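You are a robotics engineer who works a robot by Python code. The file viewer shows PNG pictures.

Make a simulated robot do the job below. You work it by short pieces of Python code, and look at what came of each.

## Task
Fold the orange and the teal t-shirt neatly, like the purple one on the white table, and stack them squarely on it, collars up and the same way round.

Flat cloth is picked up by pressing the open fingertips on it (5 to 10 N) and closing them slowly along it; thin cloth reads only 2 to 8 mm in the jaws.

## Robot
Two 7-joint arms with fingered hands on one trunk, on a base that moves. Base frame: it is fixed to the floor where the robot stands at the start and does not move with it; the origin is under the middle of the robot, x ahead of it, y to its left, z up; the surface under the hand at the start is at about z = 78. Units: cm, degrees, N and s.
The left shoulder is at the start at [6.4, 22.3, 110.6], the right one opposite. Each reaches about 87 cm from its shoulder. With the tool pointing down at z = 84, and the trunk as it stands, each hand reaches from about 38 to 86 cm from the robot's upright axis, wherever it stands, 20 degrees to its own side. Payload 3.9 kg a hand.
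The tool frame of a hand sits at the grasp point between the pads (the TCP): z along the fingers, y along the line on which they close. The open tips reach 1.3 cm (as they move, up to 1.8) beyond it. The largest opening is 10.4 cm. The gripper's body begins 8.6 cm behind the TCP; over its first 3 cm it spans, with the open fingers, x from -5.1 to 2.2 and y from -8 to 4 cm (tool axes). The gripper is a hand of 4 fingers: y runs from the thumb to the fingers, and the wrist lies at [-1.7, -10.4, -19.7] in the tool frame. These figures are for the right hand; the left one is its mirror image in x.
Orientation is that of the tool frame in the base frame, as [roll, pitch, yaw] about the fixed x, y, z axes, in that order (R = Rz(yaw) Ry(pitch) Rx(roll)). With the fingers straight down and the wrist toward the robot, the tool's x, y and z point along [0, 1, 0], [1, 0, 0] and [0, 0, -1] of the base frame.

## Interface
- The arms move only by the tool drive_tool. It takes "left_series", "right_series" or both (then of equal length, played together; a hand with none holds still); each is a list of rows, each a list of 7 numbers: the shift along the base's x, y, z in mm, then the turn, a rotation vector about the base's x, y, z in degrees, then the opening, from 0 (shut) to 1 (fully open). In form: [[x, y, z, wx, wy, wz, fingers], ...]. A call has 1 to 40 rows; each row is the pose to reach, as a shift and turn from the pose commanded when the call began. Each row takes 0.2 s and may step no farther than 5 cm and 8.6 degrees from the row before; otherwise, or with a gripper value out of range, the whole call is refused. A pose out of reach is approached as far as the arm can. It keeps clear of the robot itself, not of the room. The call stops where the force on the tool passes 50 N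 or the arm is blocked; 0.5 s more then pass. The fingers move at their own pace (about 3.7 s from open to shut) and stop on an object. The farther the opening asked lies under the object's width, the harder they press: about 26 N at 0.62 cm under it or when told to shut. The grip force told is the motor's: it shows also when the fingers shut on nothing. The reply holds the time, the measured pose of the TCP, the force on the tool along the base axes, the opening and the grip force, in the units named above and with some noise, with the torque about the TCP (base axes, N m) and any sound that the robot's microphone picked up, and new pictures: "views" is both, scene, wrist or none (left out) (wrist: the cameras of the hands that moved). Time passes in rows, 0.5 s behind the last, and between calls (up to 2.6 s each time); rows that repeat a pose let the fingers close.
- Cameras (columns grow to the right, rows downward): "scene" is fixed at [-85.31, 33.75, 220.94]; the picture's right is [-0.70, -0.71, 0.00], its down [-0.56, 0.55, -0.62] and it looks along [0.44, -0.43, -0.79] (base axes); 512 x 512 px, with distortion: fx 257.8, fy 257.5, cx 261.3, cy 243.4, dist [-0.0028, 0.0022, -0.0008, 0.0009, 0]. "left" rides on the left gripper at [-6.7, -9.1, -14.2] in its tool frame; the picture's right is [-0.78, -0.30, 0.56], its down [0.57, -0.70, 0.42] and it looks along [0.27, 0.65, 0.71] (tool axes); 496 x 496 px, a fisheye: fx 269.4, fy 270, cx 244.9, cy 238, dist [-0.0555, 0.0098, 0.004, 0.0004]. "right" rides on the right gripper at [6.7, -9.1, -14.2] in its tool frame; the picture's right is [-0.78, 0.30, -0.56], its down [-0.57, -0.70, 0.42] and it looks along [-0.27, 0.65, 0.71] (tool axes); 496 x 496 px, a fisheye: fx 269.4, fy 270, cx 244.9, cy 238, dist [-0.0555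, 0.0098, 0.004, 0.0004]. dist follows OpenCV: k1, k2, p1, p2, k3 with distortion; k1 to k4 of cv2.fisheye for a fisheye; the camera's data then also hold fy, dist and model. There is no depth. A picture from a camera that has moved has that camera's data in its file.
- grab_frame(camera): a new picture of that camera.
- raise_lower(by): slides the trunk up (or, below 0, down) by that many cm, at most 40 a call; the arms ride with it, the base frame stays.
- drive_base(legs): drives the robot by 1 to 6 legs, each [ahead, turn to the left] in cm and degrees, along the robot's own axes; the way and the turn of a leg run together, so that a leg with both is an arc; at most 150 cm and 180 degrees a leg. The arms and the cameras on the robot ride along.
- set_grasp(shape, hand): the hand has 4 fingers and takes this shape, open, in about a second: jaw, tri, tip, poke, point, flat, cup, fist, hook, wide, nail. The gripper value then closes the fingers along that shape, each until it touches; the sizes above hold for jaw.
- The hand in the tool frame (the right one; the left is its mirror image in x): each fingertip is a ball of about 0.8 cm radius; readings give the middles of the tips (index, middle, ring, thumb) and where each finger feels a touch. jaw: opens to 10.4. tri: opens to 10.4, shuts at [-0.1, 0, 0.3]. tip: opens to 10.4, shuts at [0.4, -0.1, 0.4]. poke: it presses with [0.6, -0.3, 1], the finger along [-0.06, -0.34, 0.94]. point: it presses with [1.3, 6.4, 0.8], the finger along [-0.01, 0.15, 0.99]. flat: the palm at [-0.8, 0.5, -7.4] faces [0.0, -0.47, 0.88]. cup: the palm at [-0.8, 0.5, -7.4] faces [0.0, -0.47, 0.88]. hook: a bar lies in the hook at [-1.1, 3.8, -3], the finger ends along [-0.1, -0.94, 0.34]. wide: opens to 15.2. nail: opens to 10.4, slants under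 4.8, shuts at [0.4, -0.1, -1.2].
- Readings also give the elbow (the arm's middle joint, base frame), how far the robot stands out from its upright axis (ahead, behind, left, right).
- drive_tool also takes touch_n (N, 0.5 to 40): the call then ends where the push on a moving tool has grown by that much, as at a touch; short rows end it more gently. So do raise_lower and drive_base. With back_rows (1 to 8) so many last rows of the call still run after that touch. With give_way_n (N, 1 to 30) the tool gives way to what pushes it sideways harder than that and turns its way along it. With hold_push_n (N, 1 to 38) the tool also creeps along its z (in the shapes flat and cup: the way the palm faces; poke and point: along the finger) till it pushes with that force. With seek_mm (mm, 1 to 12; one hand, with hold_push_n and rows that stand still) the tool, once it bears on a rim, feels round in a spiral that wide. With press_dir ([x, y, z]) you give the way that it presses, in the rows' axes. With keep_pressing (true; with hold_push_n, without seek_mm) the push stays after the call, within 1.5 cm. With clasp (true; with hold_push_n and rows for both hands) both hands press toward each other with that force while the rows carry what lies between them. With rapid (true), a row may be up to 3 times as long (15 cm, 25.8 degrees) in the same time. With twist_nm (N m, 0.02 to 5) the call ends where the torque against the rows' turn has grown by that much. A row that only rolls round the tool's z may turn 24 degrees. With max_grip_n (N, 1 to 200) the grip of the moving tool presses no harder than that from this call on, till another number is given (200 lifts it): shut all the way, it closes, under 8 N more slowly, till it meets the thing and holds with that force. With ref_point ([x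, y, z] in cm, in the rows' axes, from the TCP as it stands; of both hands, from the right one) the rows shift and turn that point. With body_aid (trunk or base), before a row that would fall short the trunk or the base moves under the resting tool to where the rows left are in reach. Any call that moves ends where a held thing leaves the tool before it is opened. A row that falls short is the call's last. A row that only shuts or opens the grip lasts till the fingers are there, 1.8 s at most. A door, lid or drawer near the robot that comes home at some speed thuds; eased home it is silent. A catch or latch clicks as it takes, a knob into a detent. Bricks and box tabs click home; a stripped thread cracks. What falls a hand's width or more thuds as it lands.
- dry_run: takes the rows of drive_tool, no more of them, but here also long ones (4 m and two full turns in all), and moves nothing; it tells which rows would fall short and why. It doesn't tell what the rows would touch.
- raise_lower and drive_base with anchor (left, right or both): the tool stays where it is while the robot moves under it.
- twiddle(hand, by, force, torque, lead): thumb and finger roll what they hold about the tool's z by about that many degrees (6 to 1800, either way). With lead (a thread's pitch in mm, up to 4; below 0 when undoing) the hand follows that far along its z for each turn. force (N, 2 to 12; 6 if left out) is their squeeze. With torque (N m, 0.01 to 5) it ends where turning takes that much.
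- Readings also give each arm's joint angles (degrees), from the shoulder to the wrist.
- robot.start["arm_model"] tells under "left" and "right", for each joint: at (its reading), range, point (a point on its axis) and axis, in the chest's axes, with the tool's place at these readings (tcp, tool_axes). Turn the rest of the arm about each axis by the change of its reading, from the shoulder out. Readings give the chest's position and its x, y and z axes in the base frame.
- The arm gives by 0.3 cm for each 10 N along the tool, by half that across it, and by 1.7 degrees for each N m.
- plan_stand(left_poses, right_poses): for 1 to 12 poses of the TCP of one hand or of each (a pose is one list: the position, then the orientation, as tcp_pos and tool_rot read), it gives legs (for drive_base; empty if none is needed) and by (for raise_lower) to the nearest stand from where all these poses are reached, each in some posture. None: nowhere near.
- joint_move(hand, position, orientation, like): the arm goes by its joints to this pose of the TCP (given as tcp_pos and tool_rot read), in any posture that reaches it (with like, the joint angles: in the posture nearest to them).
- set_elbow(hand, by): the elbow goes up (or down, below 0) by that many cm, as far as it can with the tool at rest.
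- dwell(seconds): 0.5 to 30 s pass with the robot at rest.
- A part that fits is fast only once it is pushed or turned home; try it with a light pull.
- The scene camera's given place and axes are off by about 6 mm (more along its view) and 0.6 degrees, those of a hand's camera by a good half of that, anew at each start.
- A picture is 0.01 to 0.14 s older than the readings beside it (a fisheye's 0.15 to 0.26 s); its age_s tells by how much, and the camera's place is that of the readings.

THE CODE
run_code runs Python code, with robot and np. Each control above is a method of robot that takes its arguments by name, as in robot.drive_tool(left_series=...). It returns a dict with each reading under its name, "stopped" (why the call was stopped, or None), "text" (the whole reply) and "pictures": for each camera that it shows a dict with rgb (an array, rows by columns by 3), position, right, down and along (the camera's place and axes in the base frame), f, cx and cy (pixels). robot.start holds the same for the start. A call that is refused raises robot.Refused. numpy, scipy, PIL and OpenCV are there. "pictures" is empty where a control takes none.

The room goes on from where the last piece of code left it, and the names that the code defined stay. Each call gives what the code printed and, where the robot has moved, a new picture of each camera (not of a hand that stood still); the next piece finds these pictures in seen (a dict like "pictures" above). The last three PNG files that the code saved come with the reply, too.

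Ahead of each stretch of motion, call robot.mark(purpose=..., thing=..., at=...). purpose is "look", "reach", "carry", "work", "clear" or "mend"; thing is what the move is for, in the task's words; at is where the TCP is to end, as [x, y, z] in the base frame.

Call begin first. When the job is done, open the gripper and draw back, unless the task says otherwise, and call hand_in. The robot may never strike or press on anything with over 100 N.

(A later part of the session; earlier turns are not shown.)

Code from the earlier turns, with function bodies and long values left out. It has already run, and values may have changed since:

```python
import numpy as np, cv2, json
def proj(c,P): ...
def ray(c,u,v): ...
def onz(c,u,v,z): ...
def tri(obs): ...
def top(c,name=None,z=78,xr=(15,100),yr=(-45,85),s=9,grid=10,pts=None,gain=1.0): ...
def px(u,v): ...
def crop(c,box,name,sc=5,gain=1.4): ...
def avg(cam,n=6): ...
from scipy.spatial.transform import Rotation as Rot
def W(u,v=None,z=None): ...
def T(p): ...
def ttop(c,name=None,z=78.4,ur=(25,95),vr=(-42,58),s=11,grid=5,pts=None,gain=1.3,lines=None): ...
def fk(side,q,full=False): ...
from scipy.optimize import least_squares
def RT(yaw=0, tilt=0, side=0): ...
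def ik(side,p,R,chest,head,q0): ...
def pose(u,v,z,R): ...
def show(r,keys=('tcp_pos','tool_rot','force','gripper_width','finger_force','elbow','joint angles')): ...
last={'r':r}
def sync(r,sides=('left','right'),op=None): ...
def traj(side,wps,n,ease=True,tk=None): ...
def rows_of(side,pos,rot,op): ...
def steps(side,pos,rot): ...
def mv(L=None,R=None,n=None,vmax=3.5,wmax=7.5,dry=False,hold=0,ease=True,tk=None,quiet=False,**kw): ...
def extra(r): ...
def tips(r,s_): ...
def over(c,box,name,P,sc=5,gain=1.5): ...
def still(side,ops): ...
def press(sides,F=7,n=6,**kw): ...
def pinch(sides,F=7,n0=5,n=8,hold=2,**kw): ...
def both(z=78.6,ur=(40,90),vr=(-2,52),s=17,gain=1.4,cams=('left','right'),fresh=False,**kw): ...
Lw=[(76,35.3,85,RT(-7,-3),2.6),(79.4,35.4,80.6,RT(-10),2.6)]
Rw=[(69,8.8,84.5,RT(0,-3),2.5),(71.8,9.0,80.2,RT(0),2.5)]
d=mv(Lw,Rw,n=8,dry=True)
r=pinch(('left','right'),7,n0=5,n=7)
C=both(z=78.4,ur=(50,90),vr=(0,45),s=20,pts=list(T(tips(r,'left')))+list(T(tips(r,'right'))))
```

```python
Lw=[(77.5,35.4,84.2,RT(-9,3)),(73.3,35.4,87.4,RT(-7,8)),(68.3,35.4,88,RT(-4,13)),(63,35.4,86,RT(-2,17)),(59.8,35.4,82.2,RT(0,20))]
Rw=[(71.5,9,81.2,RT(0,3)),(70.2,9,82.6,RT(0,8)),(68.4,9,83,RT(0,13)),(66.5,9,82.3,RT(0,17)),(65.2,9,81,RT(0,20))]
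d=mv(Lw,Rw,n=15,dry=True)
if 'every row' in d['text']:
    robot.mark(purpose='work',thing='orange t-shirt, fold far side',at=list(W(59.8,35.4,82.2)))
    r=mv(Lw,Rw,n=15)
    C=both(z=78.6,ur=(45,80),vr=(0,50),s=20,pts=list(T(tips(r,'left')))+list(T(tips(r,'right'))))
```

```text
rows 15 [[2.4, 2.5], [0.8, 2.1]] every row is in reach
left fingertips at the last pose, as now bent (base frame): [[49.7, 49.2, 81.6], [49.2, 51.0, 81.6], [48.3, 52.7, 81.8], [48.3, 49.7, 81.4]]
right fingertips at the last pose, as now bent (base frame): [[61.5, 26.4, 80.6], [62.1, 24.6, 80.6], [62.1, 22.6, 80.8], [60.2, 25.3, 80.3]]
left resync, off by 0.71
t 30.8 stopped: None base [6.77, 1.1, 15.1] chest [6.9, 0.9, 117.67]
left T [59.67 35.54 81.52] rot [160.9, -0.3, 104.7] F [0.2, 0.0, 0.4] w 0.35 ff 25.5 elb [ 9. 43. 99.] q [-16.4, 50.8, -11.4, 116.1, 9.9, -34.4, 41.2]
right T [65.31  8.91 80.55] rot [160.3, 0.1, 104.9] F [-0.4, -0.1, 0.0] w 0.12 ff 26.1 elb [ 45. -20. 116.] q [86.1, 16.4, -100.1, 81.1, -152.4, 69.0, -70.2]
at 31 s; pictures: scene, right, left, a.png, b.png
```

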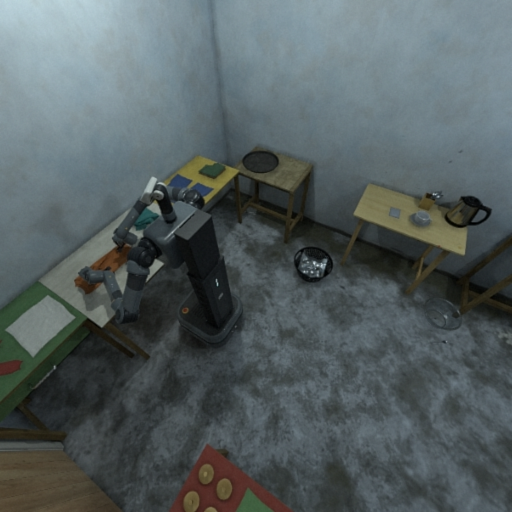

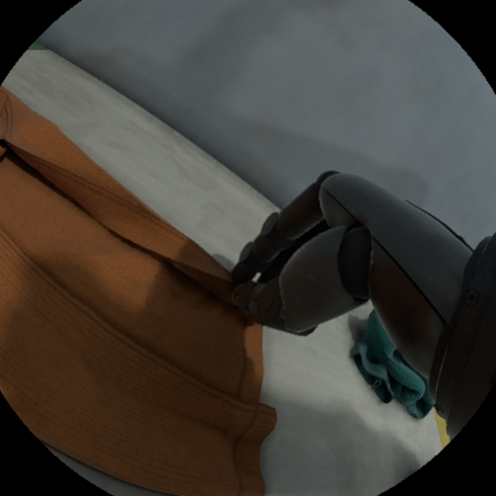

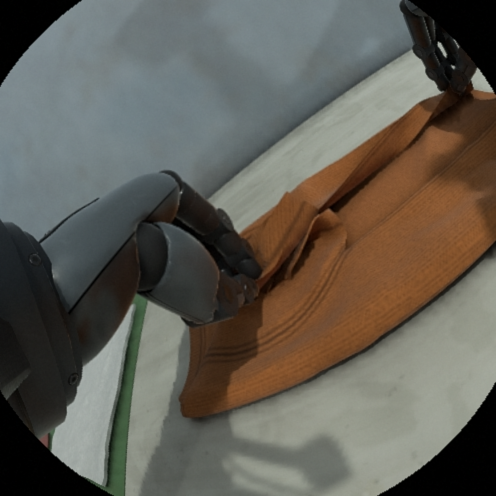

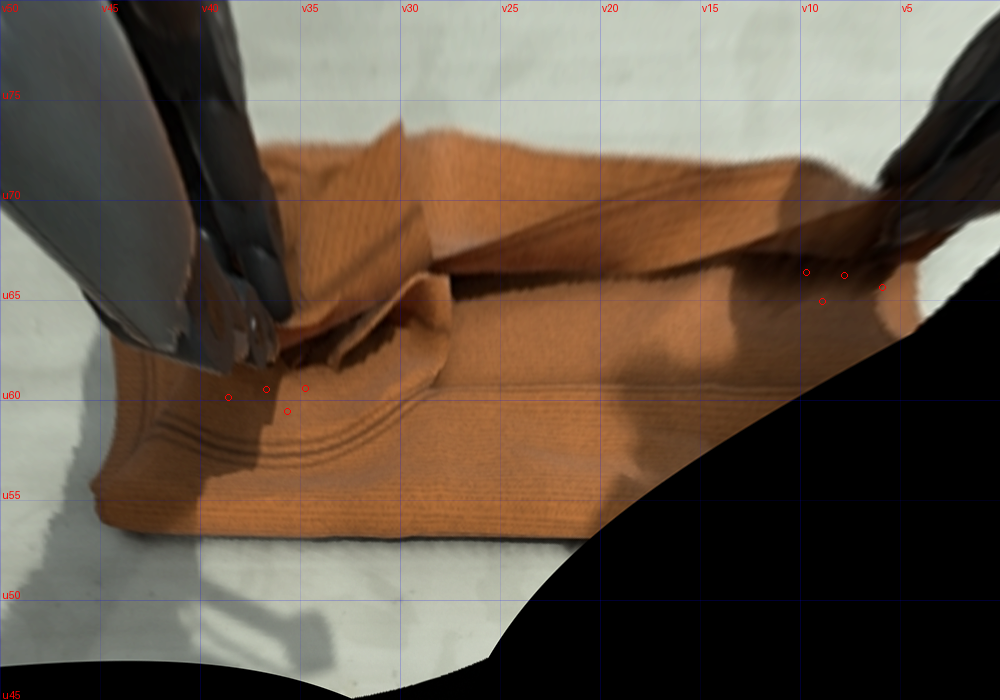

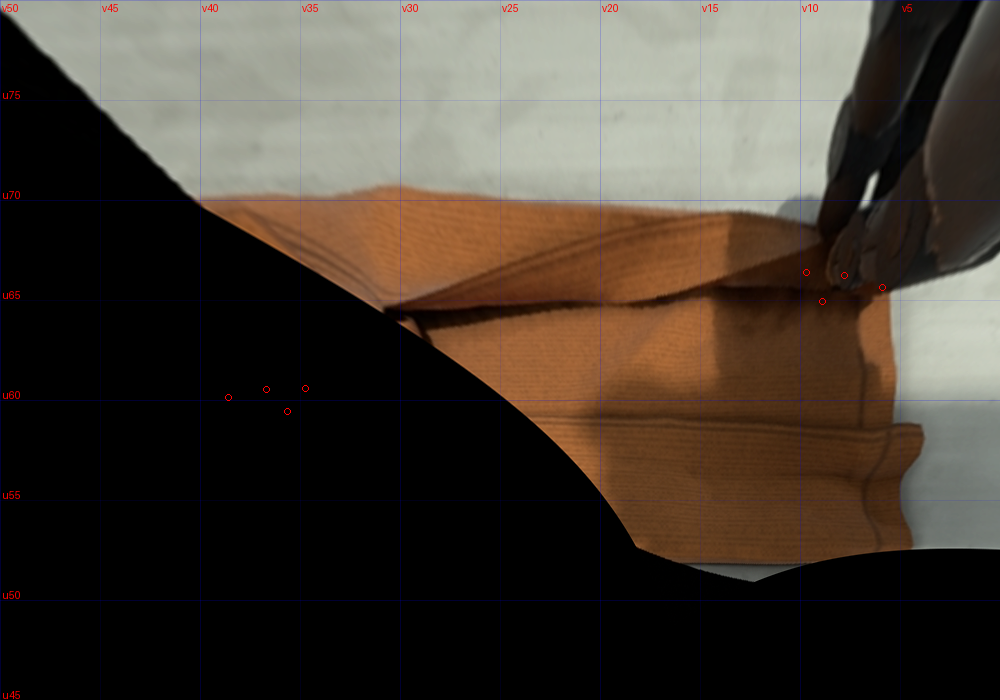

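```python
robot.mark(purpose='clear',thing='orange t-shirt, far side',at=list(W(53,35,90)))
r=mv([(58.9,35.4,81.7,None,0),(58.9,35.4,81.8,RT(0,14),3.6),(55.8,35.4,81.6,RT(0,0),3.6),(52.5,35.6,83.5,RT(0,-8),3.6),(52,38,92,RT(-10,-15),3.6)],
     [(64.6,9,80.9,None,0),(64.6,9,81.0,RT(0,14),3.6),(61.5,9,80.8,RT(0,0),3.6),(58.5,9,82.5,RT(0,-8),3.6),(54,8,92,RT(10,-15),3.6)],n=22,tk=[0,.1,.42,.6,.75,1],ease=False)
C=both(z=78.7,ur=(45,80),vr=(0,50),s=20)
```

```text
t 36.2 stopped: None base [6.77, 1.1, 15.1] chest [6.9, 0.93, 117.51]
left T [52.1  37.97 92.15] rot [-165.1, 0.2, 95.2] F [0.2, -0.1, 0.1] w 3.62 ff 0.1 elb [ 14.  50. 114.] q [-13.4, 82.7, 7.0, 126.1, 72.9, -68.5, 22.8]
right T [54.08  7.86 91.56] rot [-164.9, 0.4, 114.8] F [-0.2, 0.4, 0.2] w 3.54 ff 0.1 elb [ 44. -27. 123.] q [94.0, 33.5, -87.9, 92.9, -103.7, 69.0, -107.0]
at 36 s; pictures: scene, right, left, a.png, b.png
```

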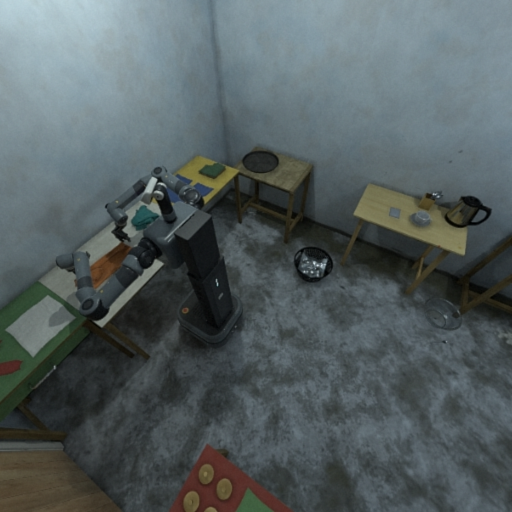

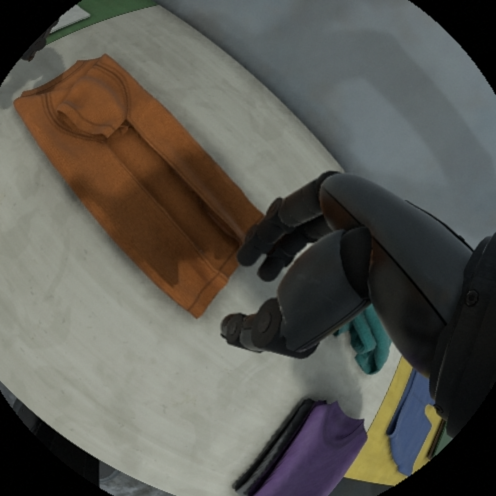

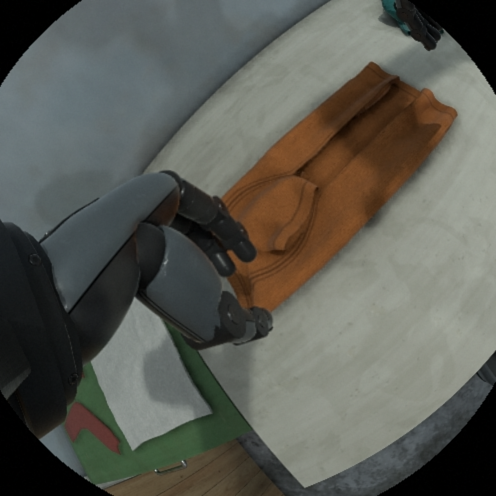

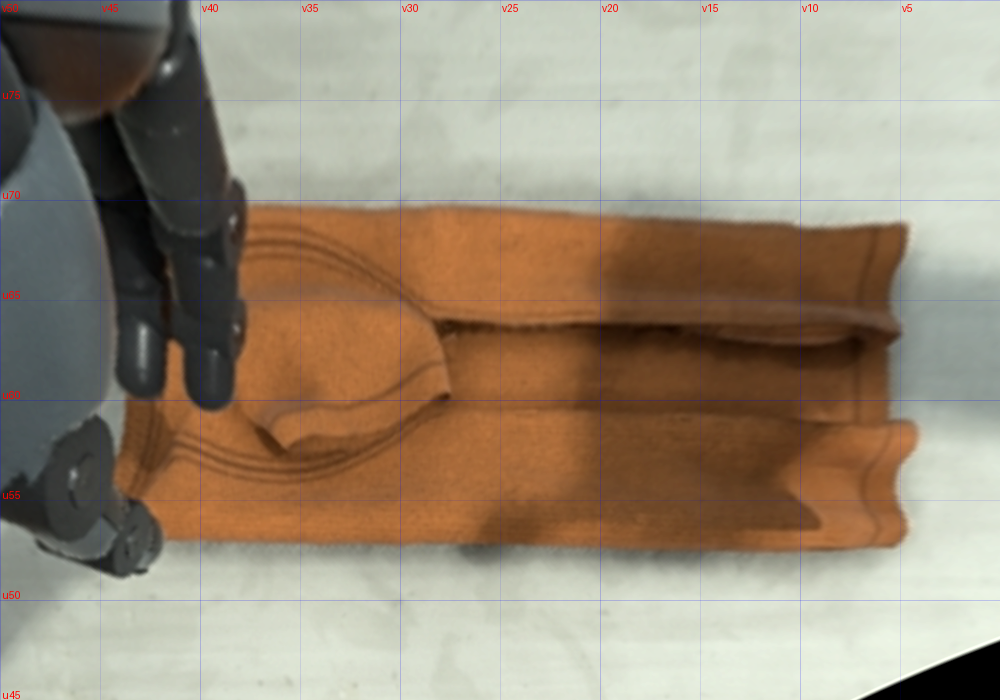

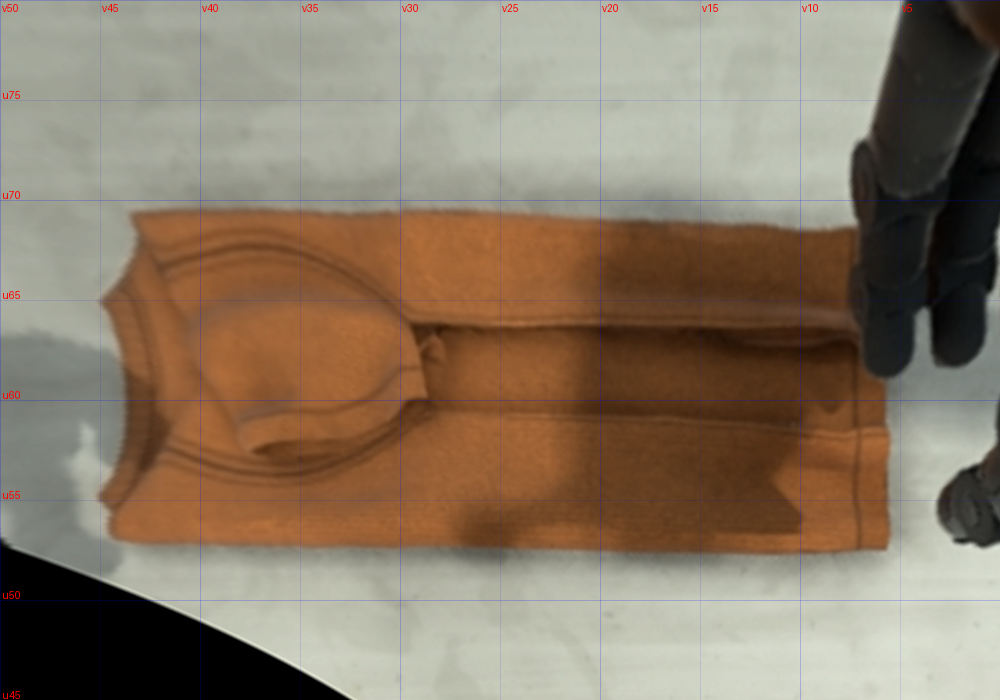

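```python
robot.mark(purpose='reach',thing='orange t-shirt, shoulders',at=list(W(65.8,41.7,80)))
r=robot.drive_base(legs=[[2,72],[13,0],[2,-72]]);last['r']=r;sync(r);show(r);print(T(np.array(r['chest position'])))
C=both(z=78.7,ur=(45,80),vr=(0,50),s=20)
```

```text
t 43.8 stopped: None base [10.15, 16.61, 16.4] chest [10.04, 16.76, 117.51]
left T [58.27 53.58 92.1 ] rot [-165.1, 0.2, 96.6] F [0.1, -0.1, 0.0] w 3.62 ff 0.1 elb [ 19.  65. 114.] q [-13.5, 82.7, 7.0, 126.0, 72.8, -68.5, 22.7]
right T [60.92 23.62 91.54] rot [-164.7, 0.0, 116.2] F [0.0, 0.2, 0.2] w 3.54 ff 0.0 elb [ 52. -11. 123.] q [93.8, 33.5, -87.8, 92.8, -103.5, 68.8, -107.1]
[ 14.01196145  13.61484985 117.51      ]
at 44 s; pictures: scene, right, left, a.png, b.png
```

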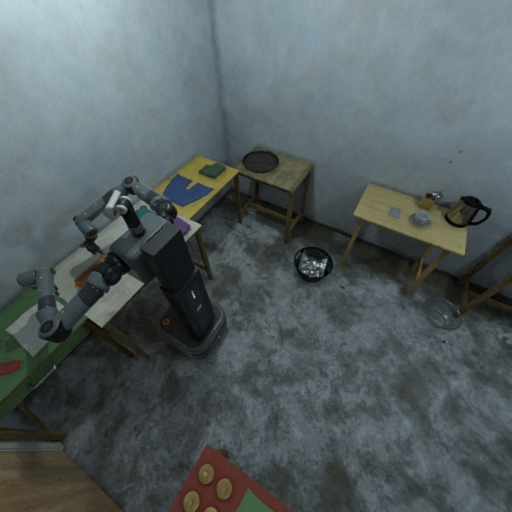

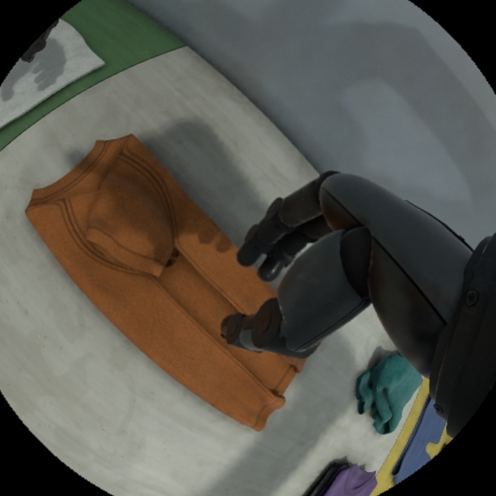

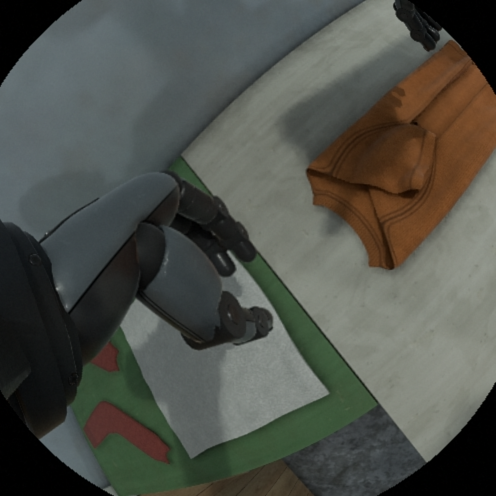

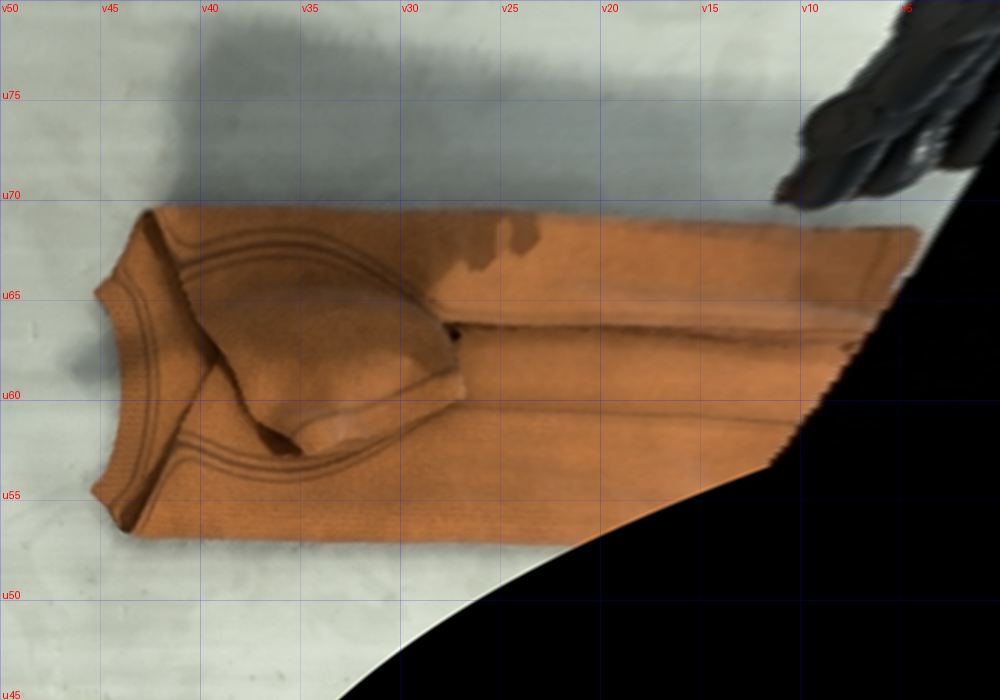

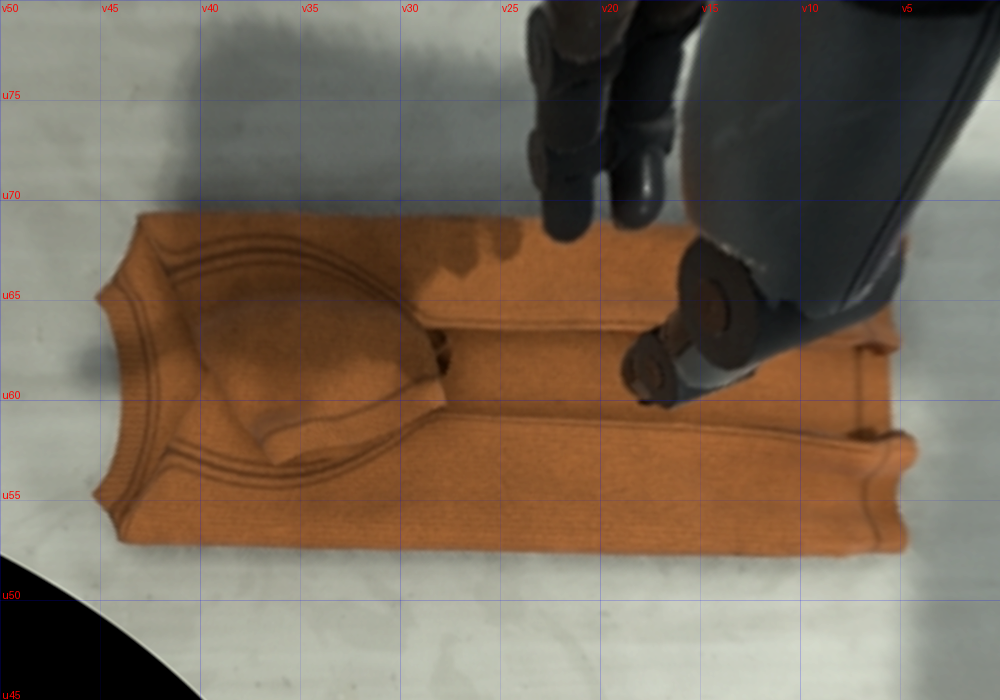

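```python
Lw=[(64.5,46,87.5,RT(-60,-3),2.8),(66.4,41.3,81.4,RT(-90),2.8)];Rw=[(56,36,87.5,RT(62,-3),2.8),(55,41.7,80.8,RT(90),2.8)]
d=mv(Lw,Rw,dry=True,tk=[0,.62,1])
if 'every row' in d['text']:
    r=mv(Lw,Rw,tk=[0,.62,1]);extra(r)
    C=both(z=78.6,ur=(48,75),vr=(25,52),s=28,pts=list(T(tips(r,'left')))+list(T(tips(r,'right'))))
```

```text
rows 15 [[1.5, 7.3], [1.8, 7.1]] right hand would fall short: row 12, 13, 14, 15 (row 12: joint 7 at its end (1 is at the shoulder); short by 1.2 cm and 4.0 degrees; another posture of the arm reaches the last pose; with body_aid the robot looks for a place from which the rows are in reach)
left fingertips at the last pose, as now bent (base frame): [[53.3, 54.2, 81.0], [55.2, 54.7, 81.0], [57.3, 55.3, 81.4], [52.8, 59.6, 81.1]]
right fingertips at the last pose, as now bent (base frame): [[40.9, 56.6, 80.4], [42.8, 57.1, 80.4], [44.8, 57.8, 80.8], [43.1, 51.8, 80.5]]
at 44 s; pictures: scene
```

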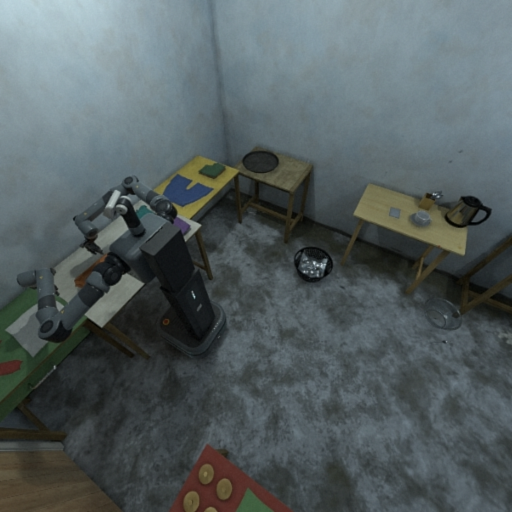

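```python
def chest(r): return np.array(r['chest position']),r['robot x, y, heading'][2]
ch,hd=chest(r)
for q0 in ([93.8,33.5,-87.8,92.8,-103.5,68.8,-107.1],[60,45,-60,80,70,-60,60],[40,45,-36,62,57,-48,4]):
    q=np.array(q0,float);print('from',q0)
    for w in [(55,41.7,80,RT(90)),(55,41.7,80,RT(70)),(55,25,93,RT(90,10)),(55,7,81,RT(90,20)),(54.5,8,80,RT(-45)),(54.5,8,80,RT(-80)),(52,-28,83,RT(15))]:
        q,e,pts=ik('right',W(*w[:3]),w[3],ch,hd,q);print('  ',w[:3],np.round(q),round(e,2),np.round(T(pts[3])))
```

```text
from [93.8, 33.5, -87.8, 92.8, -103.5, 68.8, -107.1]
   (55, 41.7, 80) [  97.    4. -110.   72.  -90.   15. -169.] 3.77 [ 51.   2. 119.]
   (55, 41.7, 80) [  97.    3. -109.   68.  -86.   21. -159.] 0.0 [ 51.   3. 119.]
   (55, 25, 93) [ 136.   23. -137.  104. -114.  -27. -123.] 0.0 [ 45.  -2. 140.]
   (55, 7, 81) [ 104.   50. -144.  103. -129.  -38. -151.] 0.0 [ 49. -19. 128.]
   (54.5, 8, 80) [ 133.   -1. -141.  108.  -79.   41.  -22.] 0.0 [ 44.   8. 133.]
   (54.5, 8, 80) [ 124.    5. -141.   97.  -58.   56.  -19.] 0.0 [ 47.   5. 131.]
   (52, -28, 83) [ -10.  127.  -34.  122. -161.   -2.  -92.] 0.01 [ 26. -33. 133.]
from [60, 45, -60, 80, 70, -60, 60]
   (55, 41.7, 80) [ 68.   6. -84.  83.  64. -43.   4.] 0.0 [ 49.  -3. 107.]
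   (55, 41.7, 80) [ 60.   5. -82.  87.  39. -51.  32.] 0.0 [ 47.  -3. 103.]
   (55, 25, 93) [ 55.  44. -63. 125.  72. -50.  -3.] 0.0 [ 46. -22. 108.]
   (55, 7, 81) [ 18.  64. -42. 123. 102. -44. -57.] 0.0 [ 32. -33. 105.]
   (54.5, 8, 80) [ -15.   -9.  -32.  126.  130.   98. -126.] 0.0 [17. -2. 90.]
   (54.5, 8, 80) [ -10.  -20.  -30.  116.  115.  112. -101.] 0.65 [20.  3. 91.]
   (52, -28, 83) [-11. 128. -34. 129. 160.   5. -52.] 0.0 [ 26. -32. 133.]
from [40, 45, -36, 62, 57, -48, 4]
   (55, 41.7, 80) [ 52.   0. -69.  81.  52. -57.  -7.] 0.0 [ 45.  -2. 100.]
   (55, 41.7, 80) [ 44.  -1. -69.  85.  30. -61.  17.] 0.0 [42. -2. 97.]
   (55, 25, 93) [ 35.  28. -45. 124.  62. -72. -12.] 0.0 [ 41. -17.  97.]
   (55, 7, 81) [  2.  40. -21. 122.  84. -67. -56.] 0.0 [ 26. -26.  95.]
   (54.5, 8, 80) [  -1.    5.  -51.  112.  -37. -109.   86.] 0.0 [23. -9. 88.]
   (54.5, 8, 80) [  -7.  -20.  -38.   97.  -58. -112.  100.] 0.69 [20.  3. 91.]
   (52, -28, 83) [-20.  12.  29. 132.  42. -87. -28.] 0.0 [ 14. -16.  90.]
at 44 s; pictures: none, as the robot has not moved
```

```python
def ik_free(side,p,R,chest_,head,q0,ez):
    Rc=Rot.from_euler('z',head,degrees=True).as_matrix();pl=Rc.T@(p-chest_);Rl=Rc.T@R
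    def f(q):
        a,B,pts=fk(side,q,True);return np.r_[a-pl,20*Rot.from_matrix(B@Rl.T).as_rotvec(),0.3*(pts[3][2]+chest_[2]-ez),0.0005*(q-q0)]
    s=least_squares(f,q0);return s.x,np.linalg.norm(s.fun[:6])
for w in [(55,41.7,80,RT(90)),(55,25,92,RT(90,10)),(55,7,81,RT(90,20)),(54.5,8,80,RT(-45)),(54.5,8,80,RT(-80))]:
    print(w[:3],np.round(Rot.from_matrix(w[3]).as_euler('xyz',degrees=True)))
    q=np.array([60,30,-70,95,60,-60,30.])
    for ez in (98,106,114,122,130):
        q,e=ik_free('right',W(*w[:3]),w[3],ch,hd,q,ez);print('    ',ez,np.round(q),round(e,2))
def sweep(side,q0,q1):
    Rc=Rot.from_euler('z',hd,degrees=True).as_matrix();sg=1 if side=='right' else -1
    loc=np.array([[0,0,1.3],[6.7*sg,-9.1,-14.2],[-5*sg,5,-6],[0,-7,-8]])
    for s in np.linspace(0,1,9):
        a,B,pts=fk(side,(1-s)*np.array(q0)+s*np.array(q1),True);P=(a+loc@B.T)@Rc.T+ch;print(np.round(T(P[0])),np.round(T(P[1])),round(P[:,2].min(),1))
q1,e,_=ik('right',W(55,39,88),RT(90),ch,hd,np.array([68,6,-84,83,64,-43,4.]));print(np.round(q1),e)
sweep('right',r['right_joint angles'],q1)
```

```text
(55, 41.7, 80) [-180.    0. -165.]
     98 [ 46.  -3. -63.  80.  47. -61. -12.] 0.0
     106 [ 67.   6. -83.  83.  64. -44.   3.] 0.0
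     114 [ 85.   7. -99.  84.  76. -28.  13.] 0.0
     122 [ 104.    1. -117.   84.   92.   -8.   19.] 0.0
     130 [ 128.  -18. -139.   83.  102.   21.   41.] 0.33
(55, 25, 92) [ 170.    0. -165.]
     98 [ 36.  30. -48. 123.  62. -68. -12.] 0.0
     106 [ 51.  43. -61. 125.  70. -52.  -5.] 0.0
     114 [ 68.  50. -77. 125.  74. -37.   2.] 0.0
     122 [ 87.  51. -96. 126.  76. -21.   9.] 0.0
     130 [ 107.   47. -120.  123.   50.   -0.   42.] 0.08
(55, 7, 81) [ 160.    0. -165.]
     98 [  6.  49. -27. 122.  90. -59. -55.] 0.0
     106 [ 21.  66. -46. 123. 105. -41. -58.] 0.0
     114 [ 48.  74. -75. 122. 127. -27. -71.] 0.0
     122 [  83.   69. -111.  113.  177.  -23. -110.] 0.0
     130 [ 113.   29. -163.  100.  257.  -56. -162.] 0.03
(54.5, 8, 80) [-180.    0.   60.]
     98 [  36.   35.  -78.  123.   14. -118.  131.] 0.0
     106 [  56.   40.  -93.  127.   33. -111.  148.] 0.0
     114 [  76.   39. -107.  129.   46. -100.  160.] 0.0
     122 [  94.   34. -120.  129.   57.  -86.  170.] 0.0
     130 [ 115.   20. -133.  130.   68.  -66.  180.] 0.0
(54.5, 8, 80) [180.   0.  25.]
     98 [  40.   27.  -73.  114.   37. -131.  166.] 0.0
     106 [  59.   33.  -86.  117.   59. -119.  180.] 0.0
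     114 [  77.   33. -100.  118.   72. -105.  187.] 0.0
     122 [  95.   28. -113.  118.   85.  -88.  190.] 0.0
     130 [ 117.   14. -128.  117.  102.  -65.  188.] 0.0
[ 72.  16. -78.  97.  68. -50.   7.] 0.00024858185988719416
[61. 24. 90.] [ 55.  29. 108.] 90.3
[51. 34. 94.] [ 54.  32. 113.] 93.8
[ 47.  42. 102.] [ 57.  34. 116.] 97.2
[ 49.  47. 110.] [ 61.  33. 116.] 103.4
[ 56.  49. 114.] [ 63.  31. 113.] 109.7
[ 63.  49. 111.] [ 62.  30. 108.] 107.5
[ 66.  46. 103.] [ 58.  29. 103.] 103.3
[64. 43. 94.] [ 53.  29. 102.] 93.8
[55. 39. 87.] [ 48.  30. 102.] 86.7
at 44 s; pictures: none, as the robot has not moved
```

```python
def chain(side,wps):
    pos=np.array([W(*w[:3]) for w in wps]);rot=Rot.from_matrix(np.array([w[3] for w in wps]))
    return rows_of(side,pos,rot,[3]*len(wps))
def dchain(L=None,R=None):
    ser={k+'_series':chain(k,v) for k,v in(('left',L),('right',R)) if v is not None}
    t=robot.dry_run(**ser)['text'];print([l for l in t.split('\n') if 'fingertips' not in l]);return 'every row' in t
for y0,y1,t1 in [(78,78,0),(75,75,10),(70,70,10),(70,80,0),(70,60,15)]:
    print(y0,y1,t1)
    dchain(R=[(56,36,87.5,RT(55,-3)),(55,41.7,80,RT(y0)),(55,39,86,RT(y0,0)),(55,32,91,RT(y0,0)),(55,24,93,RT((y0+y1)/2,t1/2)),(55,14,89,RT(y1,t1)),(55,6.5,81,RT(y1,t1)),(55,0,81,RT(y1,0))])
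dchain(L=[(64.5,46,87.5,RT(-60,-3)),(66.4,41.3,80,RT(-90)),(66.4,39,86,RT(-90)),(66.4,24,93,RT(-90,-10)),(66.4,14,89,RT(-90,-15)),(66.4,6.5,81,RT(-90,-20)),(66.4,0,81,RT(-90,0))])
```

```text
78 78 0
['right hand would fall short: row 2, 3, 4, 5, 6, 7, 8 (row 2: joint 7 at its end (1 is at the shoulder); short by 1.2 cm and 3.0 degrees; another posture of the arm reaches the last pose; with body_aid the robot looks for a place from which the rows are in reach)']
75 75 10
['right hand would fall short: row 5, 6, 7, 8 (row 5: joint 7 at its end (1 is at the shoulder); short by 1.0 cm and 1.0 degrees; another posture of the arm reaches the last pose; with body_aid the robot looks for a place from which the rows are in reach)']
70 70 10
['every row is in reach']
70 80 0
['right hand would fall short: row 5, 6, 7, 8 (row 5: joint 7 at its end (1 is at the shoulder); short by 0.9 cm and 1.0 degrees; another posture of the arm reaches the last pose; with body_aid the robot looks for a place from which the rows are in reach)']
70 60 15
['every row is in reach']
['left hand would fall short: row 5, 6, 7 (row 5: the arm would meet the other arm; short by 10.2 cm and 5.0 degrees; another posture of the arm reaches the last pose; with body_aid the robot looks for a place from which the rows are in reach)']
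at 44 s; pictures: scene
```

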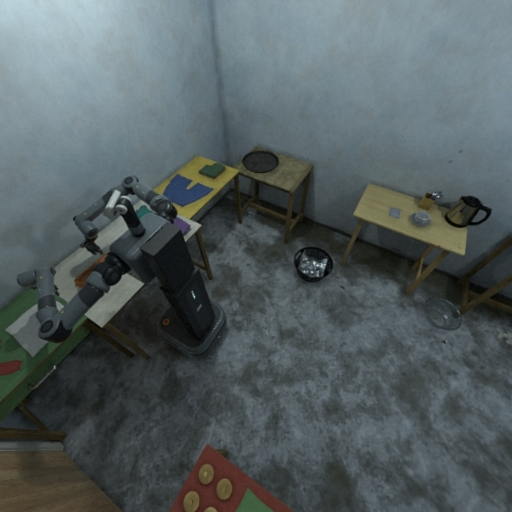

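```python
Lw=[(64.5,46,87.5,RT(-60,-3),2.8),(66.4,41.3,81.4,RT(-90),2.8)];Rw=[(56,36,87.5,RT(48,-3),2.8),(54.9,41.9,80.8,RT(70),2.8)]
ok=dchain(L=[Lw[0],Lw[1],(66.4,39,86,RT(-90)),(66.4,24,93,RT(-90,-8)),(66.4,14,89,RT(-90,-12)),(66.4,6.5,81,RT(-90,-15)),(66.4,0,81,RT(-90,0))],
          R=[Rw[0],Rw[1],(55,39,86,RT(70)),(55,24,93,RT(70,5)),(55,14,89,RT(70,10)),(55,6.5,81,RT(70,10)),(55,0,81,RT(70,0))])
d=mv(Lw,Rw,dry=True,tk=[0,.62,1])
if ok and 'every row' in d['text']:
    r=mv(Lw,Rw,tk=[0,.62,1]);extra(r)
    C=both(z=78.6,ur=(48,75),vr=(25,52),s=28,pts=list(T(tips(r,'left')))+list(T(tips(r,'right'))))
```

```text
['every row is in reach']
rows 15 [[1.5, 7.3], [1.8, 5.3]] every row is in reach
left fingertips at the last pose, as now bent (base frame): [[53.3, 54.2, 81.0], [55.2, 54.7, 81.0], [57.3, 55.3, 81.4], [52.8, 59.6, 81.1]]
right fingertips at the last pose, as now bent (base frame): [[41.6, 57.2, 80.4], [43.6, 57.0, 80.4], [45.7, 56.9, 80.8], [42.0, 51.9, 80.5]]
t 47.3 stopped: None base [10.15, 16.61, 16.4] chest [10.03, 16.77, 117.51]
left T [66.29 41.26 81.41] rot [-179.9, 0.0, 14.6] F [0.3, 0.0, 0.3] w 2.81 ff 0.1 elb [ 33.  58. 104.] q [26.0, 55.3, -26.0, 93.5, 94.6, -79.6, -68.7]
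right T [54.89 41.96 80.82] rot [179.9, 0.3, 175.0] F [-0.4, 0.0, 0.3] w 2.78 ff 0.0 elb [ 51.  -0. 114.] q [83.4, 6.0, -92.2, 68.9, -105.1, 34.0, -160.9]
   left_force: [0.3, 0.0, 0.3]
   left_moment: [0.03, 0.03, -0.02]
   left_fingertips: [[-0.91, 2.17, 0.46], [1.05, 2.15, 0.3], [3.11, 2.19, 0.05], [0.03, -2.26, 0.33]]
   right_force: [-0.4, 0.0, 0.3]
   right_moment: [-0.02, -0.06, -0.01]
   right_fingertips: [[0.89, 2.19, 0.43], [-1.09, 2.09, 0.41], [-3.2, 2.23, -0.01], [-0.07, -2.31, 0.24]]
   left joints allow a turn about the tool's z of: [120.0, -70.0]
   right joints allow a turn about the tool's z of: [60.0, 0.0]
at 47 s; pictures: scene, right, left, a.png, b.png
```

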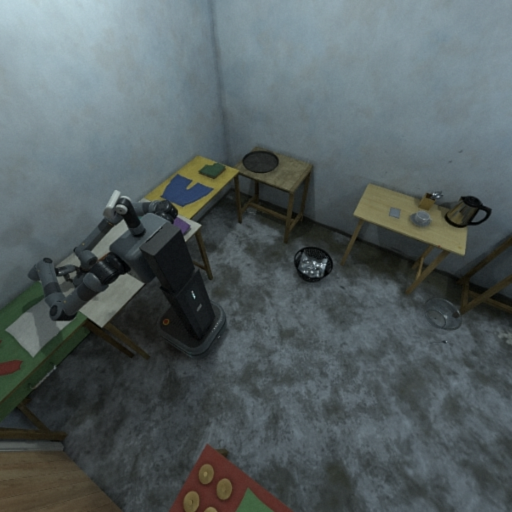

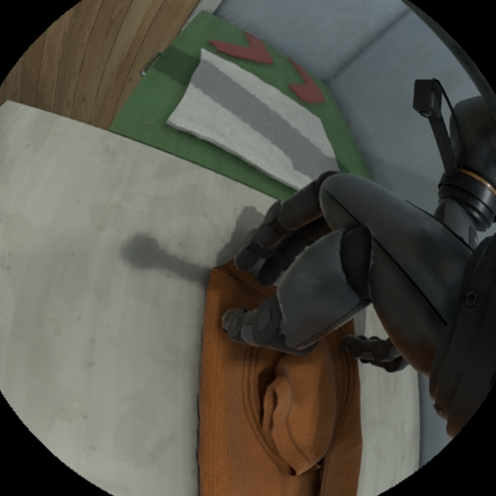

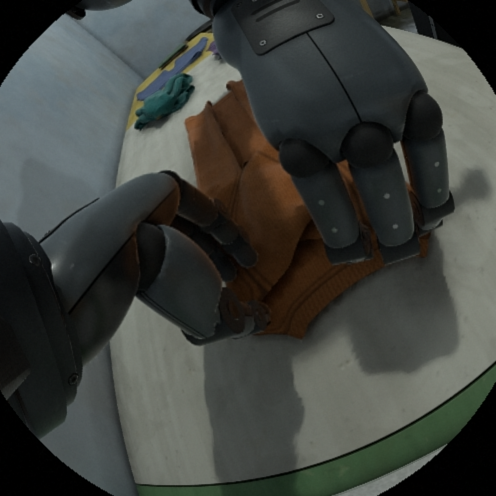

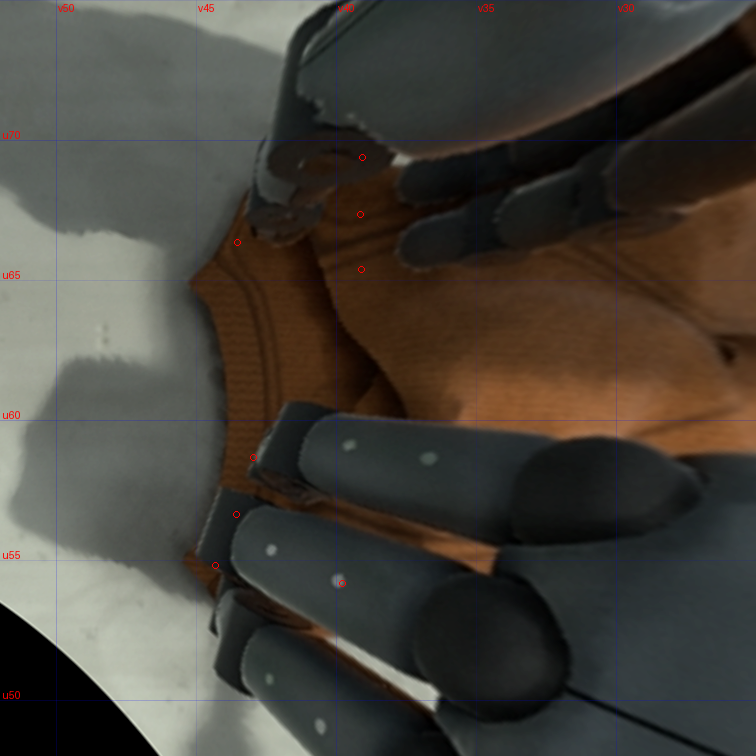

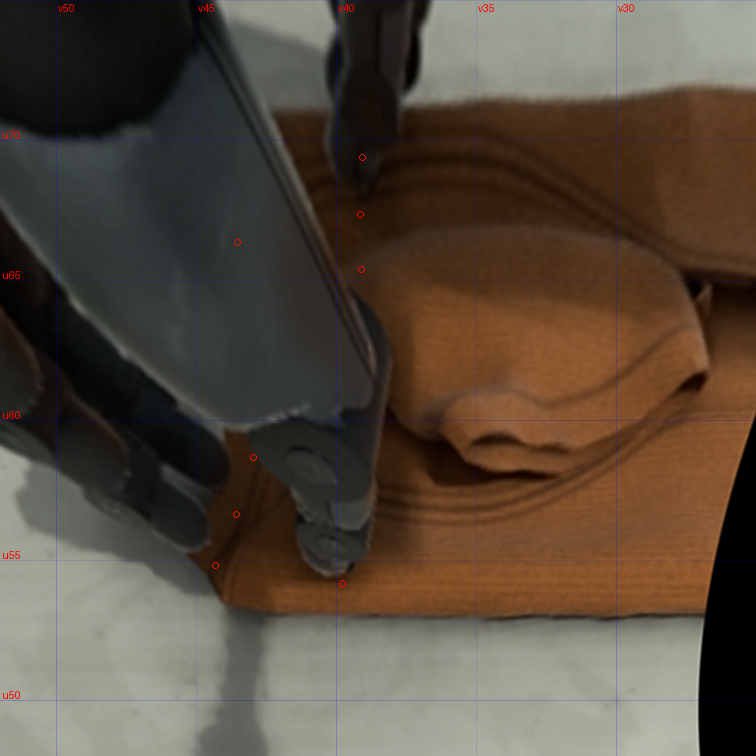

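```python
r=pinch(('left','right'),8,n0=7,n=8);show(r);extra(r)
C=both(z=78.6,ur=(48,75),vr=(0,52),s=19,pts=list(T(tips(r,'left')))+list(T(tips(r,'right'))))
```

```text
t 52.0 stopped: None base [10.15, 16.61, 16.4] chest [9.89, 16.59, 117.51]
left T [66.34 41.07 79.7 ] rot [179.8, -0.3, 14.8] F [0.7, -2.2, 8.5] w 0.58 ff 26.2 elb [ 33.  58. 103.] q [25.6, 53.7, -26.9, 91.3, 93.7, -78.4, -70.5]
right T [54.75 41.92 79.15] rot [179.6, 0.1, 174.9] F [-0.8, 0.0, 7.4] w 0.46 ff 25.9 elb [ 51.   0. 113.] q [81.6, 4.7, -93.3, 66.7, -105.6, 32.3, -161.5]
   left_force: [0.7, -2.2, 8.5]
   left_mean force: [0.01, -0.93, 5.69]
   left_moment: [-0.13, 0.05, -0.01]
   left_fingertips: [[-0.8, 1.01, 0.32], [1.12, 1.04, 0.34], [2.99, 0.75, -0.05], [0.11, -0.29, 0.02]]
   right_force: [-0.8, 0.0, 7.4]
   right_mean force: [-0.05, 0.04, 5.6]
   right_moment: [0.01, -0.01, 0.0]
   right_fingertips: [[0.69, 0.81, 0.32], [-1.13, 0.88, 0.39], [-3.0, 0.53, 0.05], [-0.16, -0.48, 0.0]]
   left joints allow a turn about the tool's z of: [120.0, -70.0]
   right joints allow a turn about the tool's z of: [60.0, 0.0]
at 52 s; pictures: scene, right, left, a.png, b.png
```

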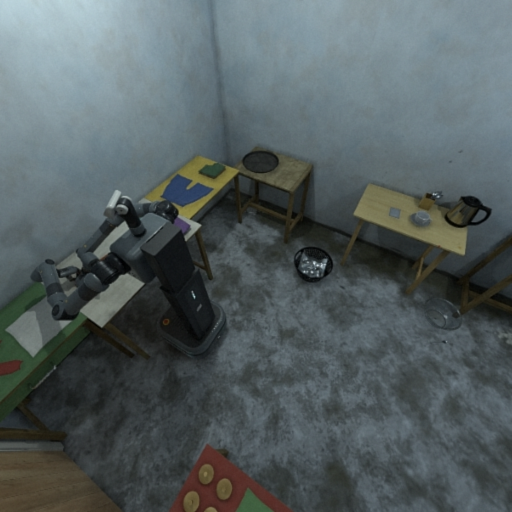

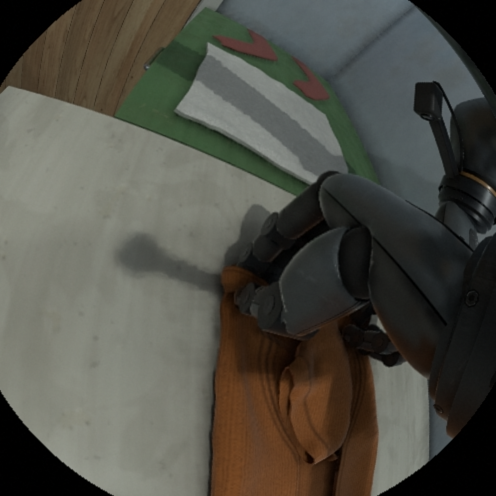

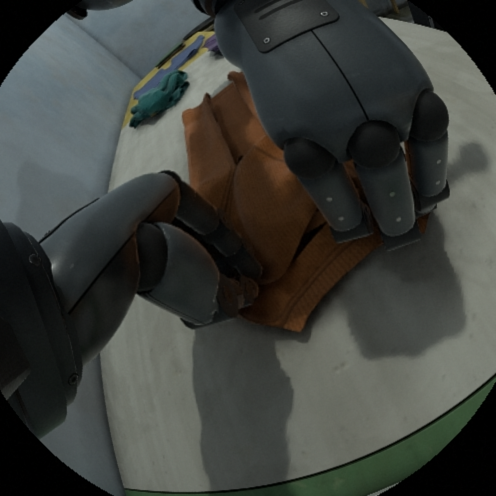

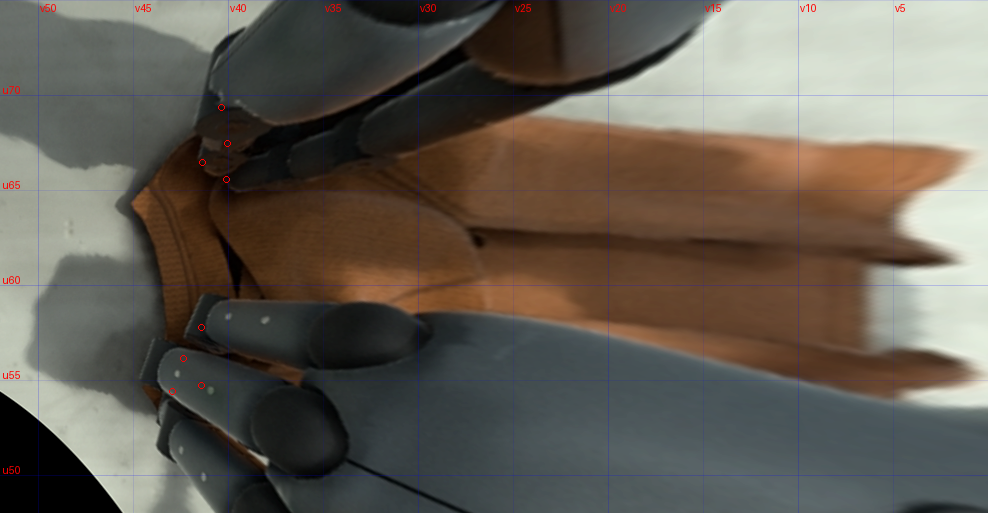

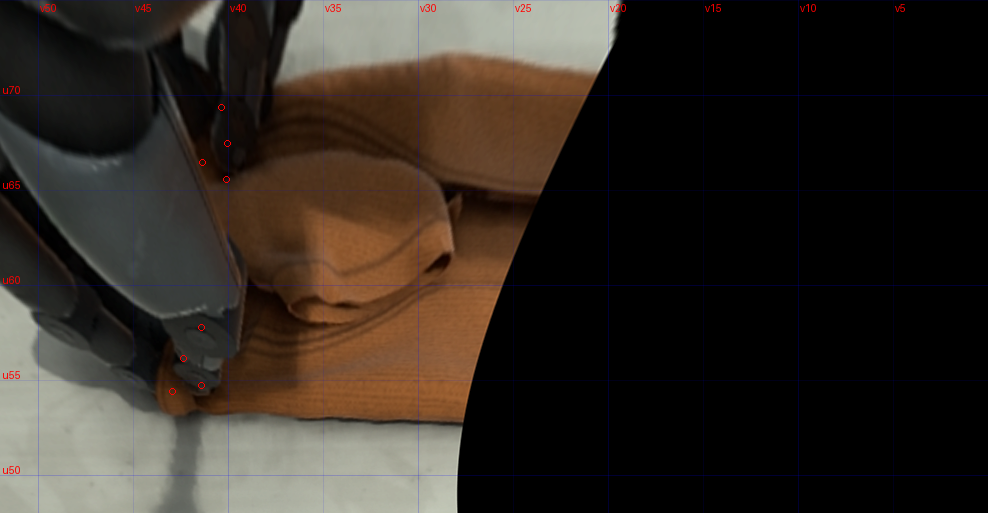

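```python
Lw=[(66.3,39.3,85.5,RT(-90,-2)),(66.2,34,91,RT(-90,-5)),(66.1,27,93.8,RT(-90,-8))]
Rw=[(54.7,40,85,RT(70,1)),(54.6,34.7,90.5,RT(70,3)),(54.4,27.7,93.3,RT(70,5))]
d=mv(Lw,Rw,n=10,dry=True)
if 'every row' in d['text']:
    robot.mark(purpose='work',thing='orange t-shirt, fold collar half onto hem half',at=list(W(65.7,9.5,82)))
    r=mv(Lw,Rw,n=10)
```

```text
rows 10 [[3.1, 1.1], [3.1, 0.8]] every row is in reach
left fingertips at the last pose, as now bent (base frame): [[56.4, 42.2, 92.9], [58.2, 42.6, 92.8], [60.0, 43.4, 93.2], [56.9, 43.6, 93.4]]
right fingertips at the last pose, as now bent (base frame): [[45.0, 41.7, 92.6], [46.8, 41.6, 92.6], [48.6, 41.0, 92.8], [45.6, 40.3, 92.8]]
t 54.6 stopped: None base [10.15, 16.61, 16.4] chest [10.03, 16.71, 117.52]
left T [66.15 27.17 93.36] rot [-172.0, 0.3, 14.9] F [0.3, -0.1, -0.2] w 0.52 ff 25.4 elb [ 40.  55. 106.] q [42.2, 49.6, -33.1, 109.5, 86.4, -86.3, -36.8]
right T [54.59 27.61 92.87] rot [175.2, 0.1, 175.0] F [-0.1, 0.2, 0.1] w 0.46 ff 26.3 elb [ 51. -17. 122.] q [89.0, 43.2, -88.0, 108.1, -103.4, 34.7, -157.4]
at 55 s; pictures: scene, right, left
```

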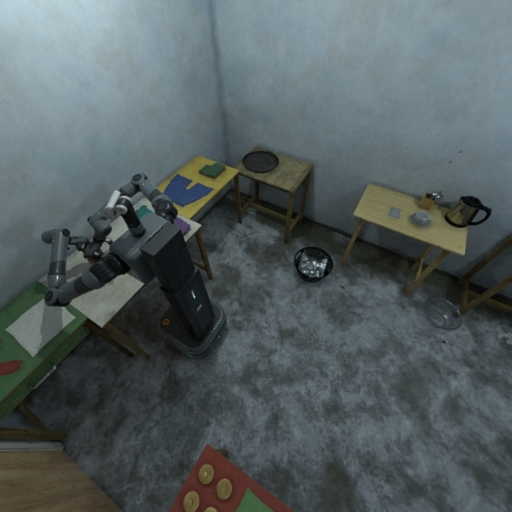

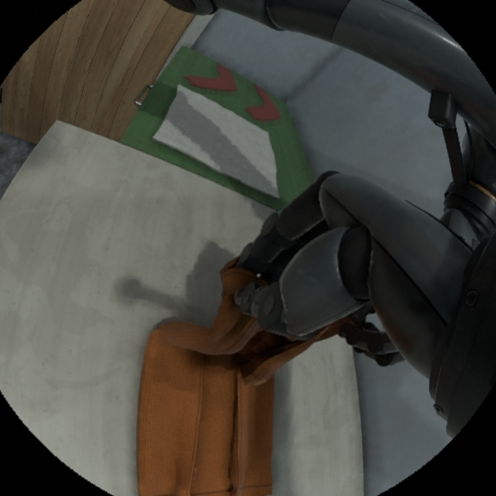

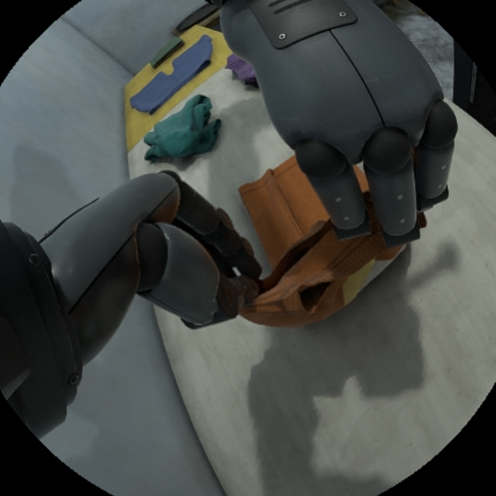

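```python
C={k:avg(k,3) for k in('left','right')}
crop(C['left'],(220,140,440,350),'a.png',4.5,2.0);crop(C['right'],(120,240,380,496),'b.png',4,2.0)
ttop(C['right'],'c.png',z=78.6,ur=(48,75),vr=(0,40),s=22)
```

```text
at 56 s; pictures: a.png, b.png, c.png
```

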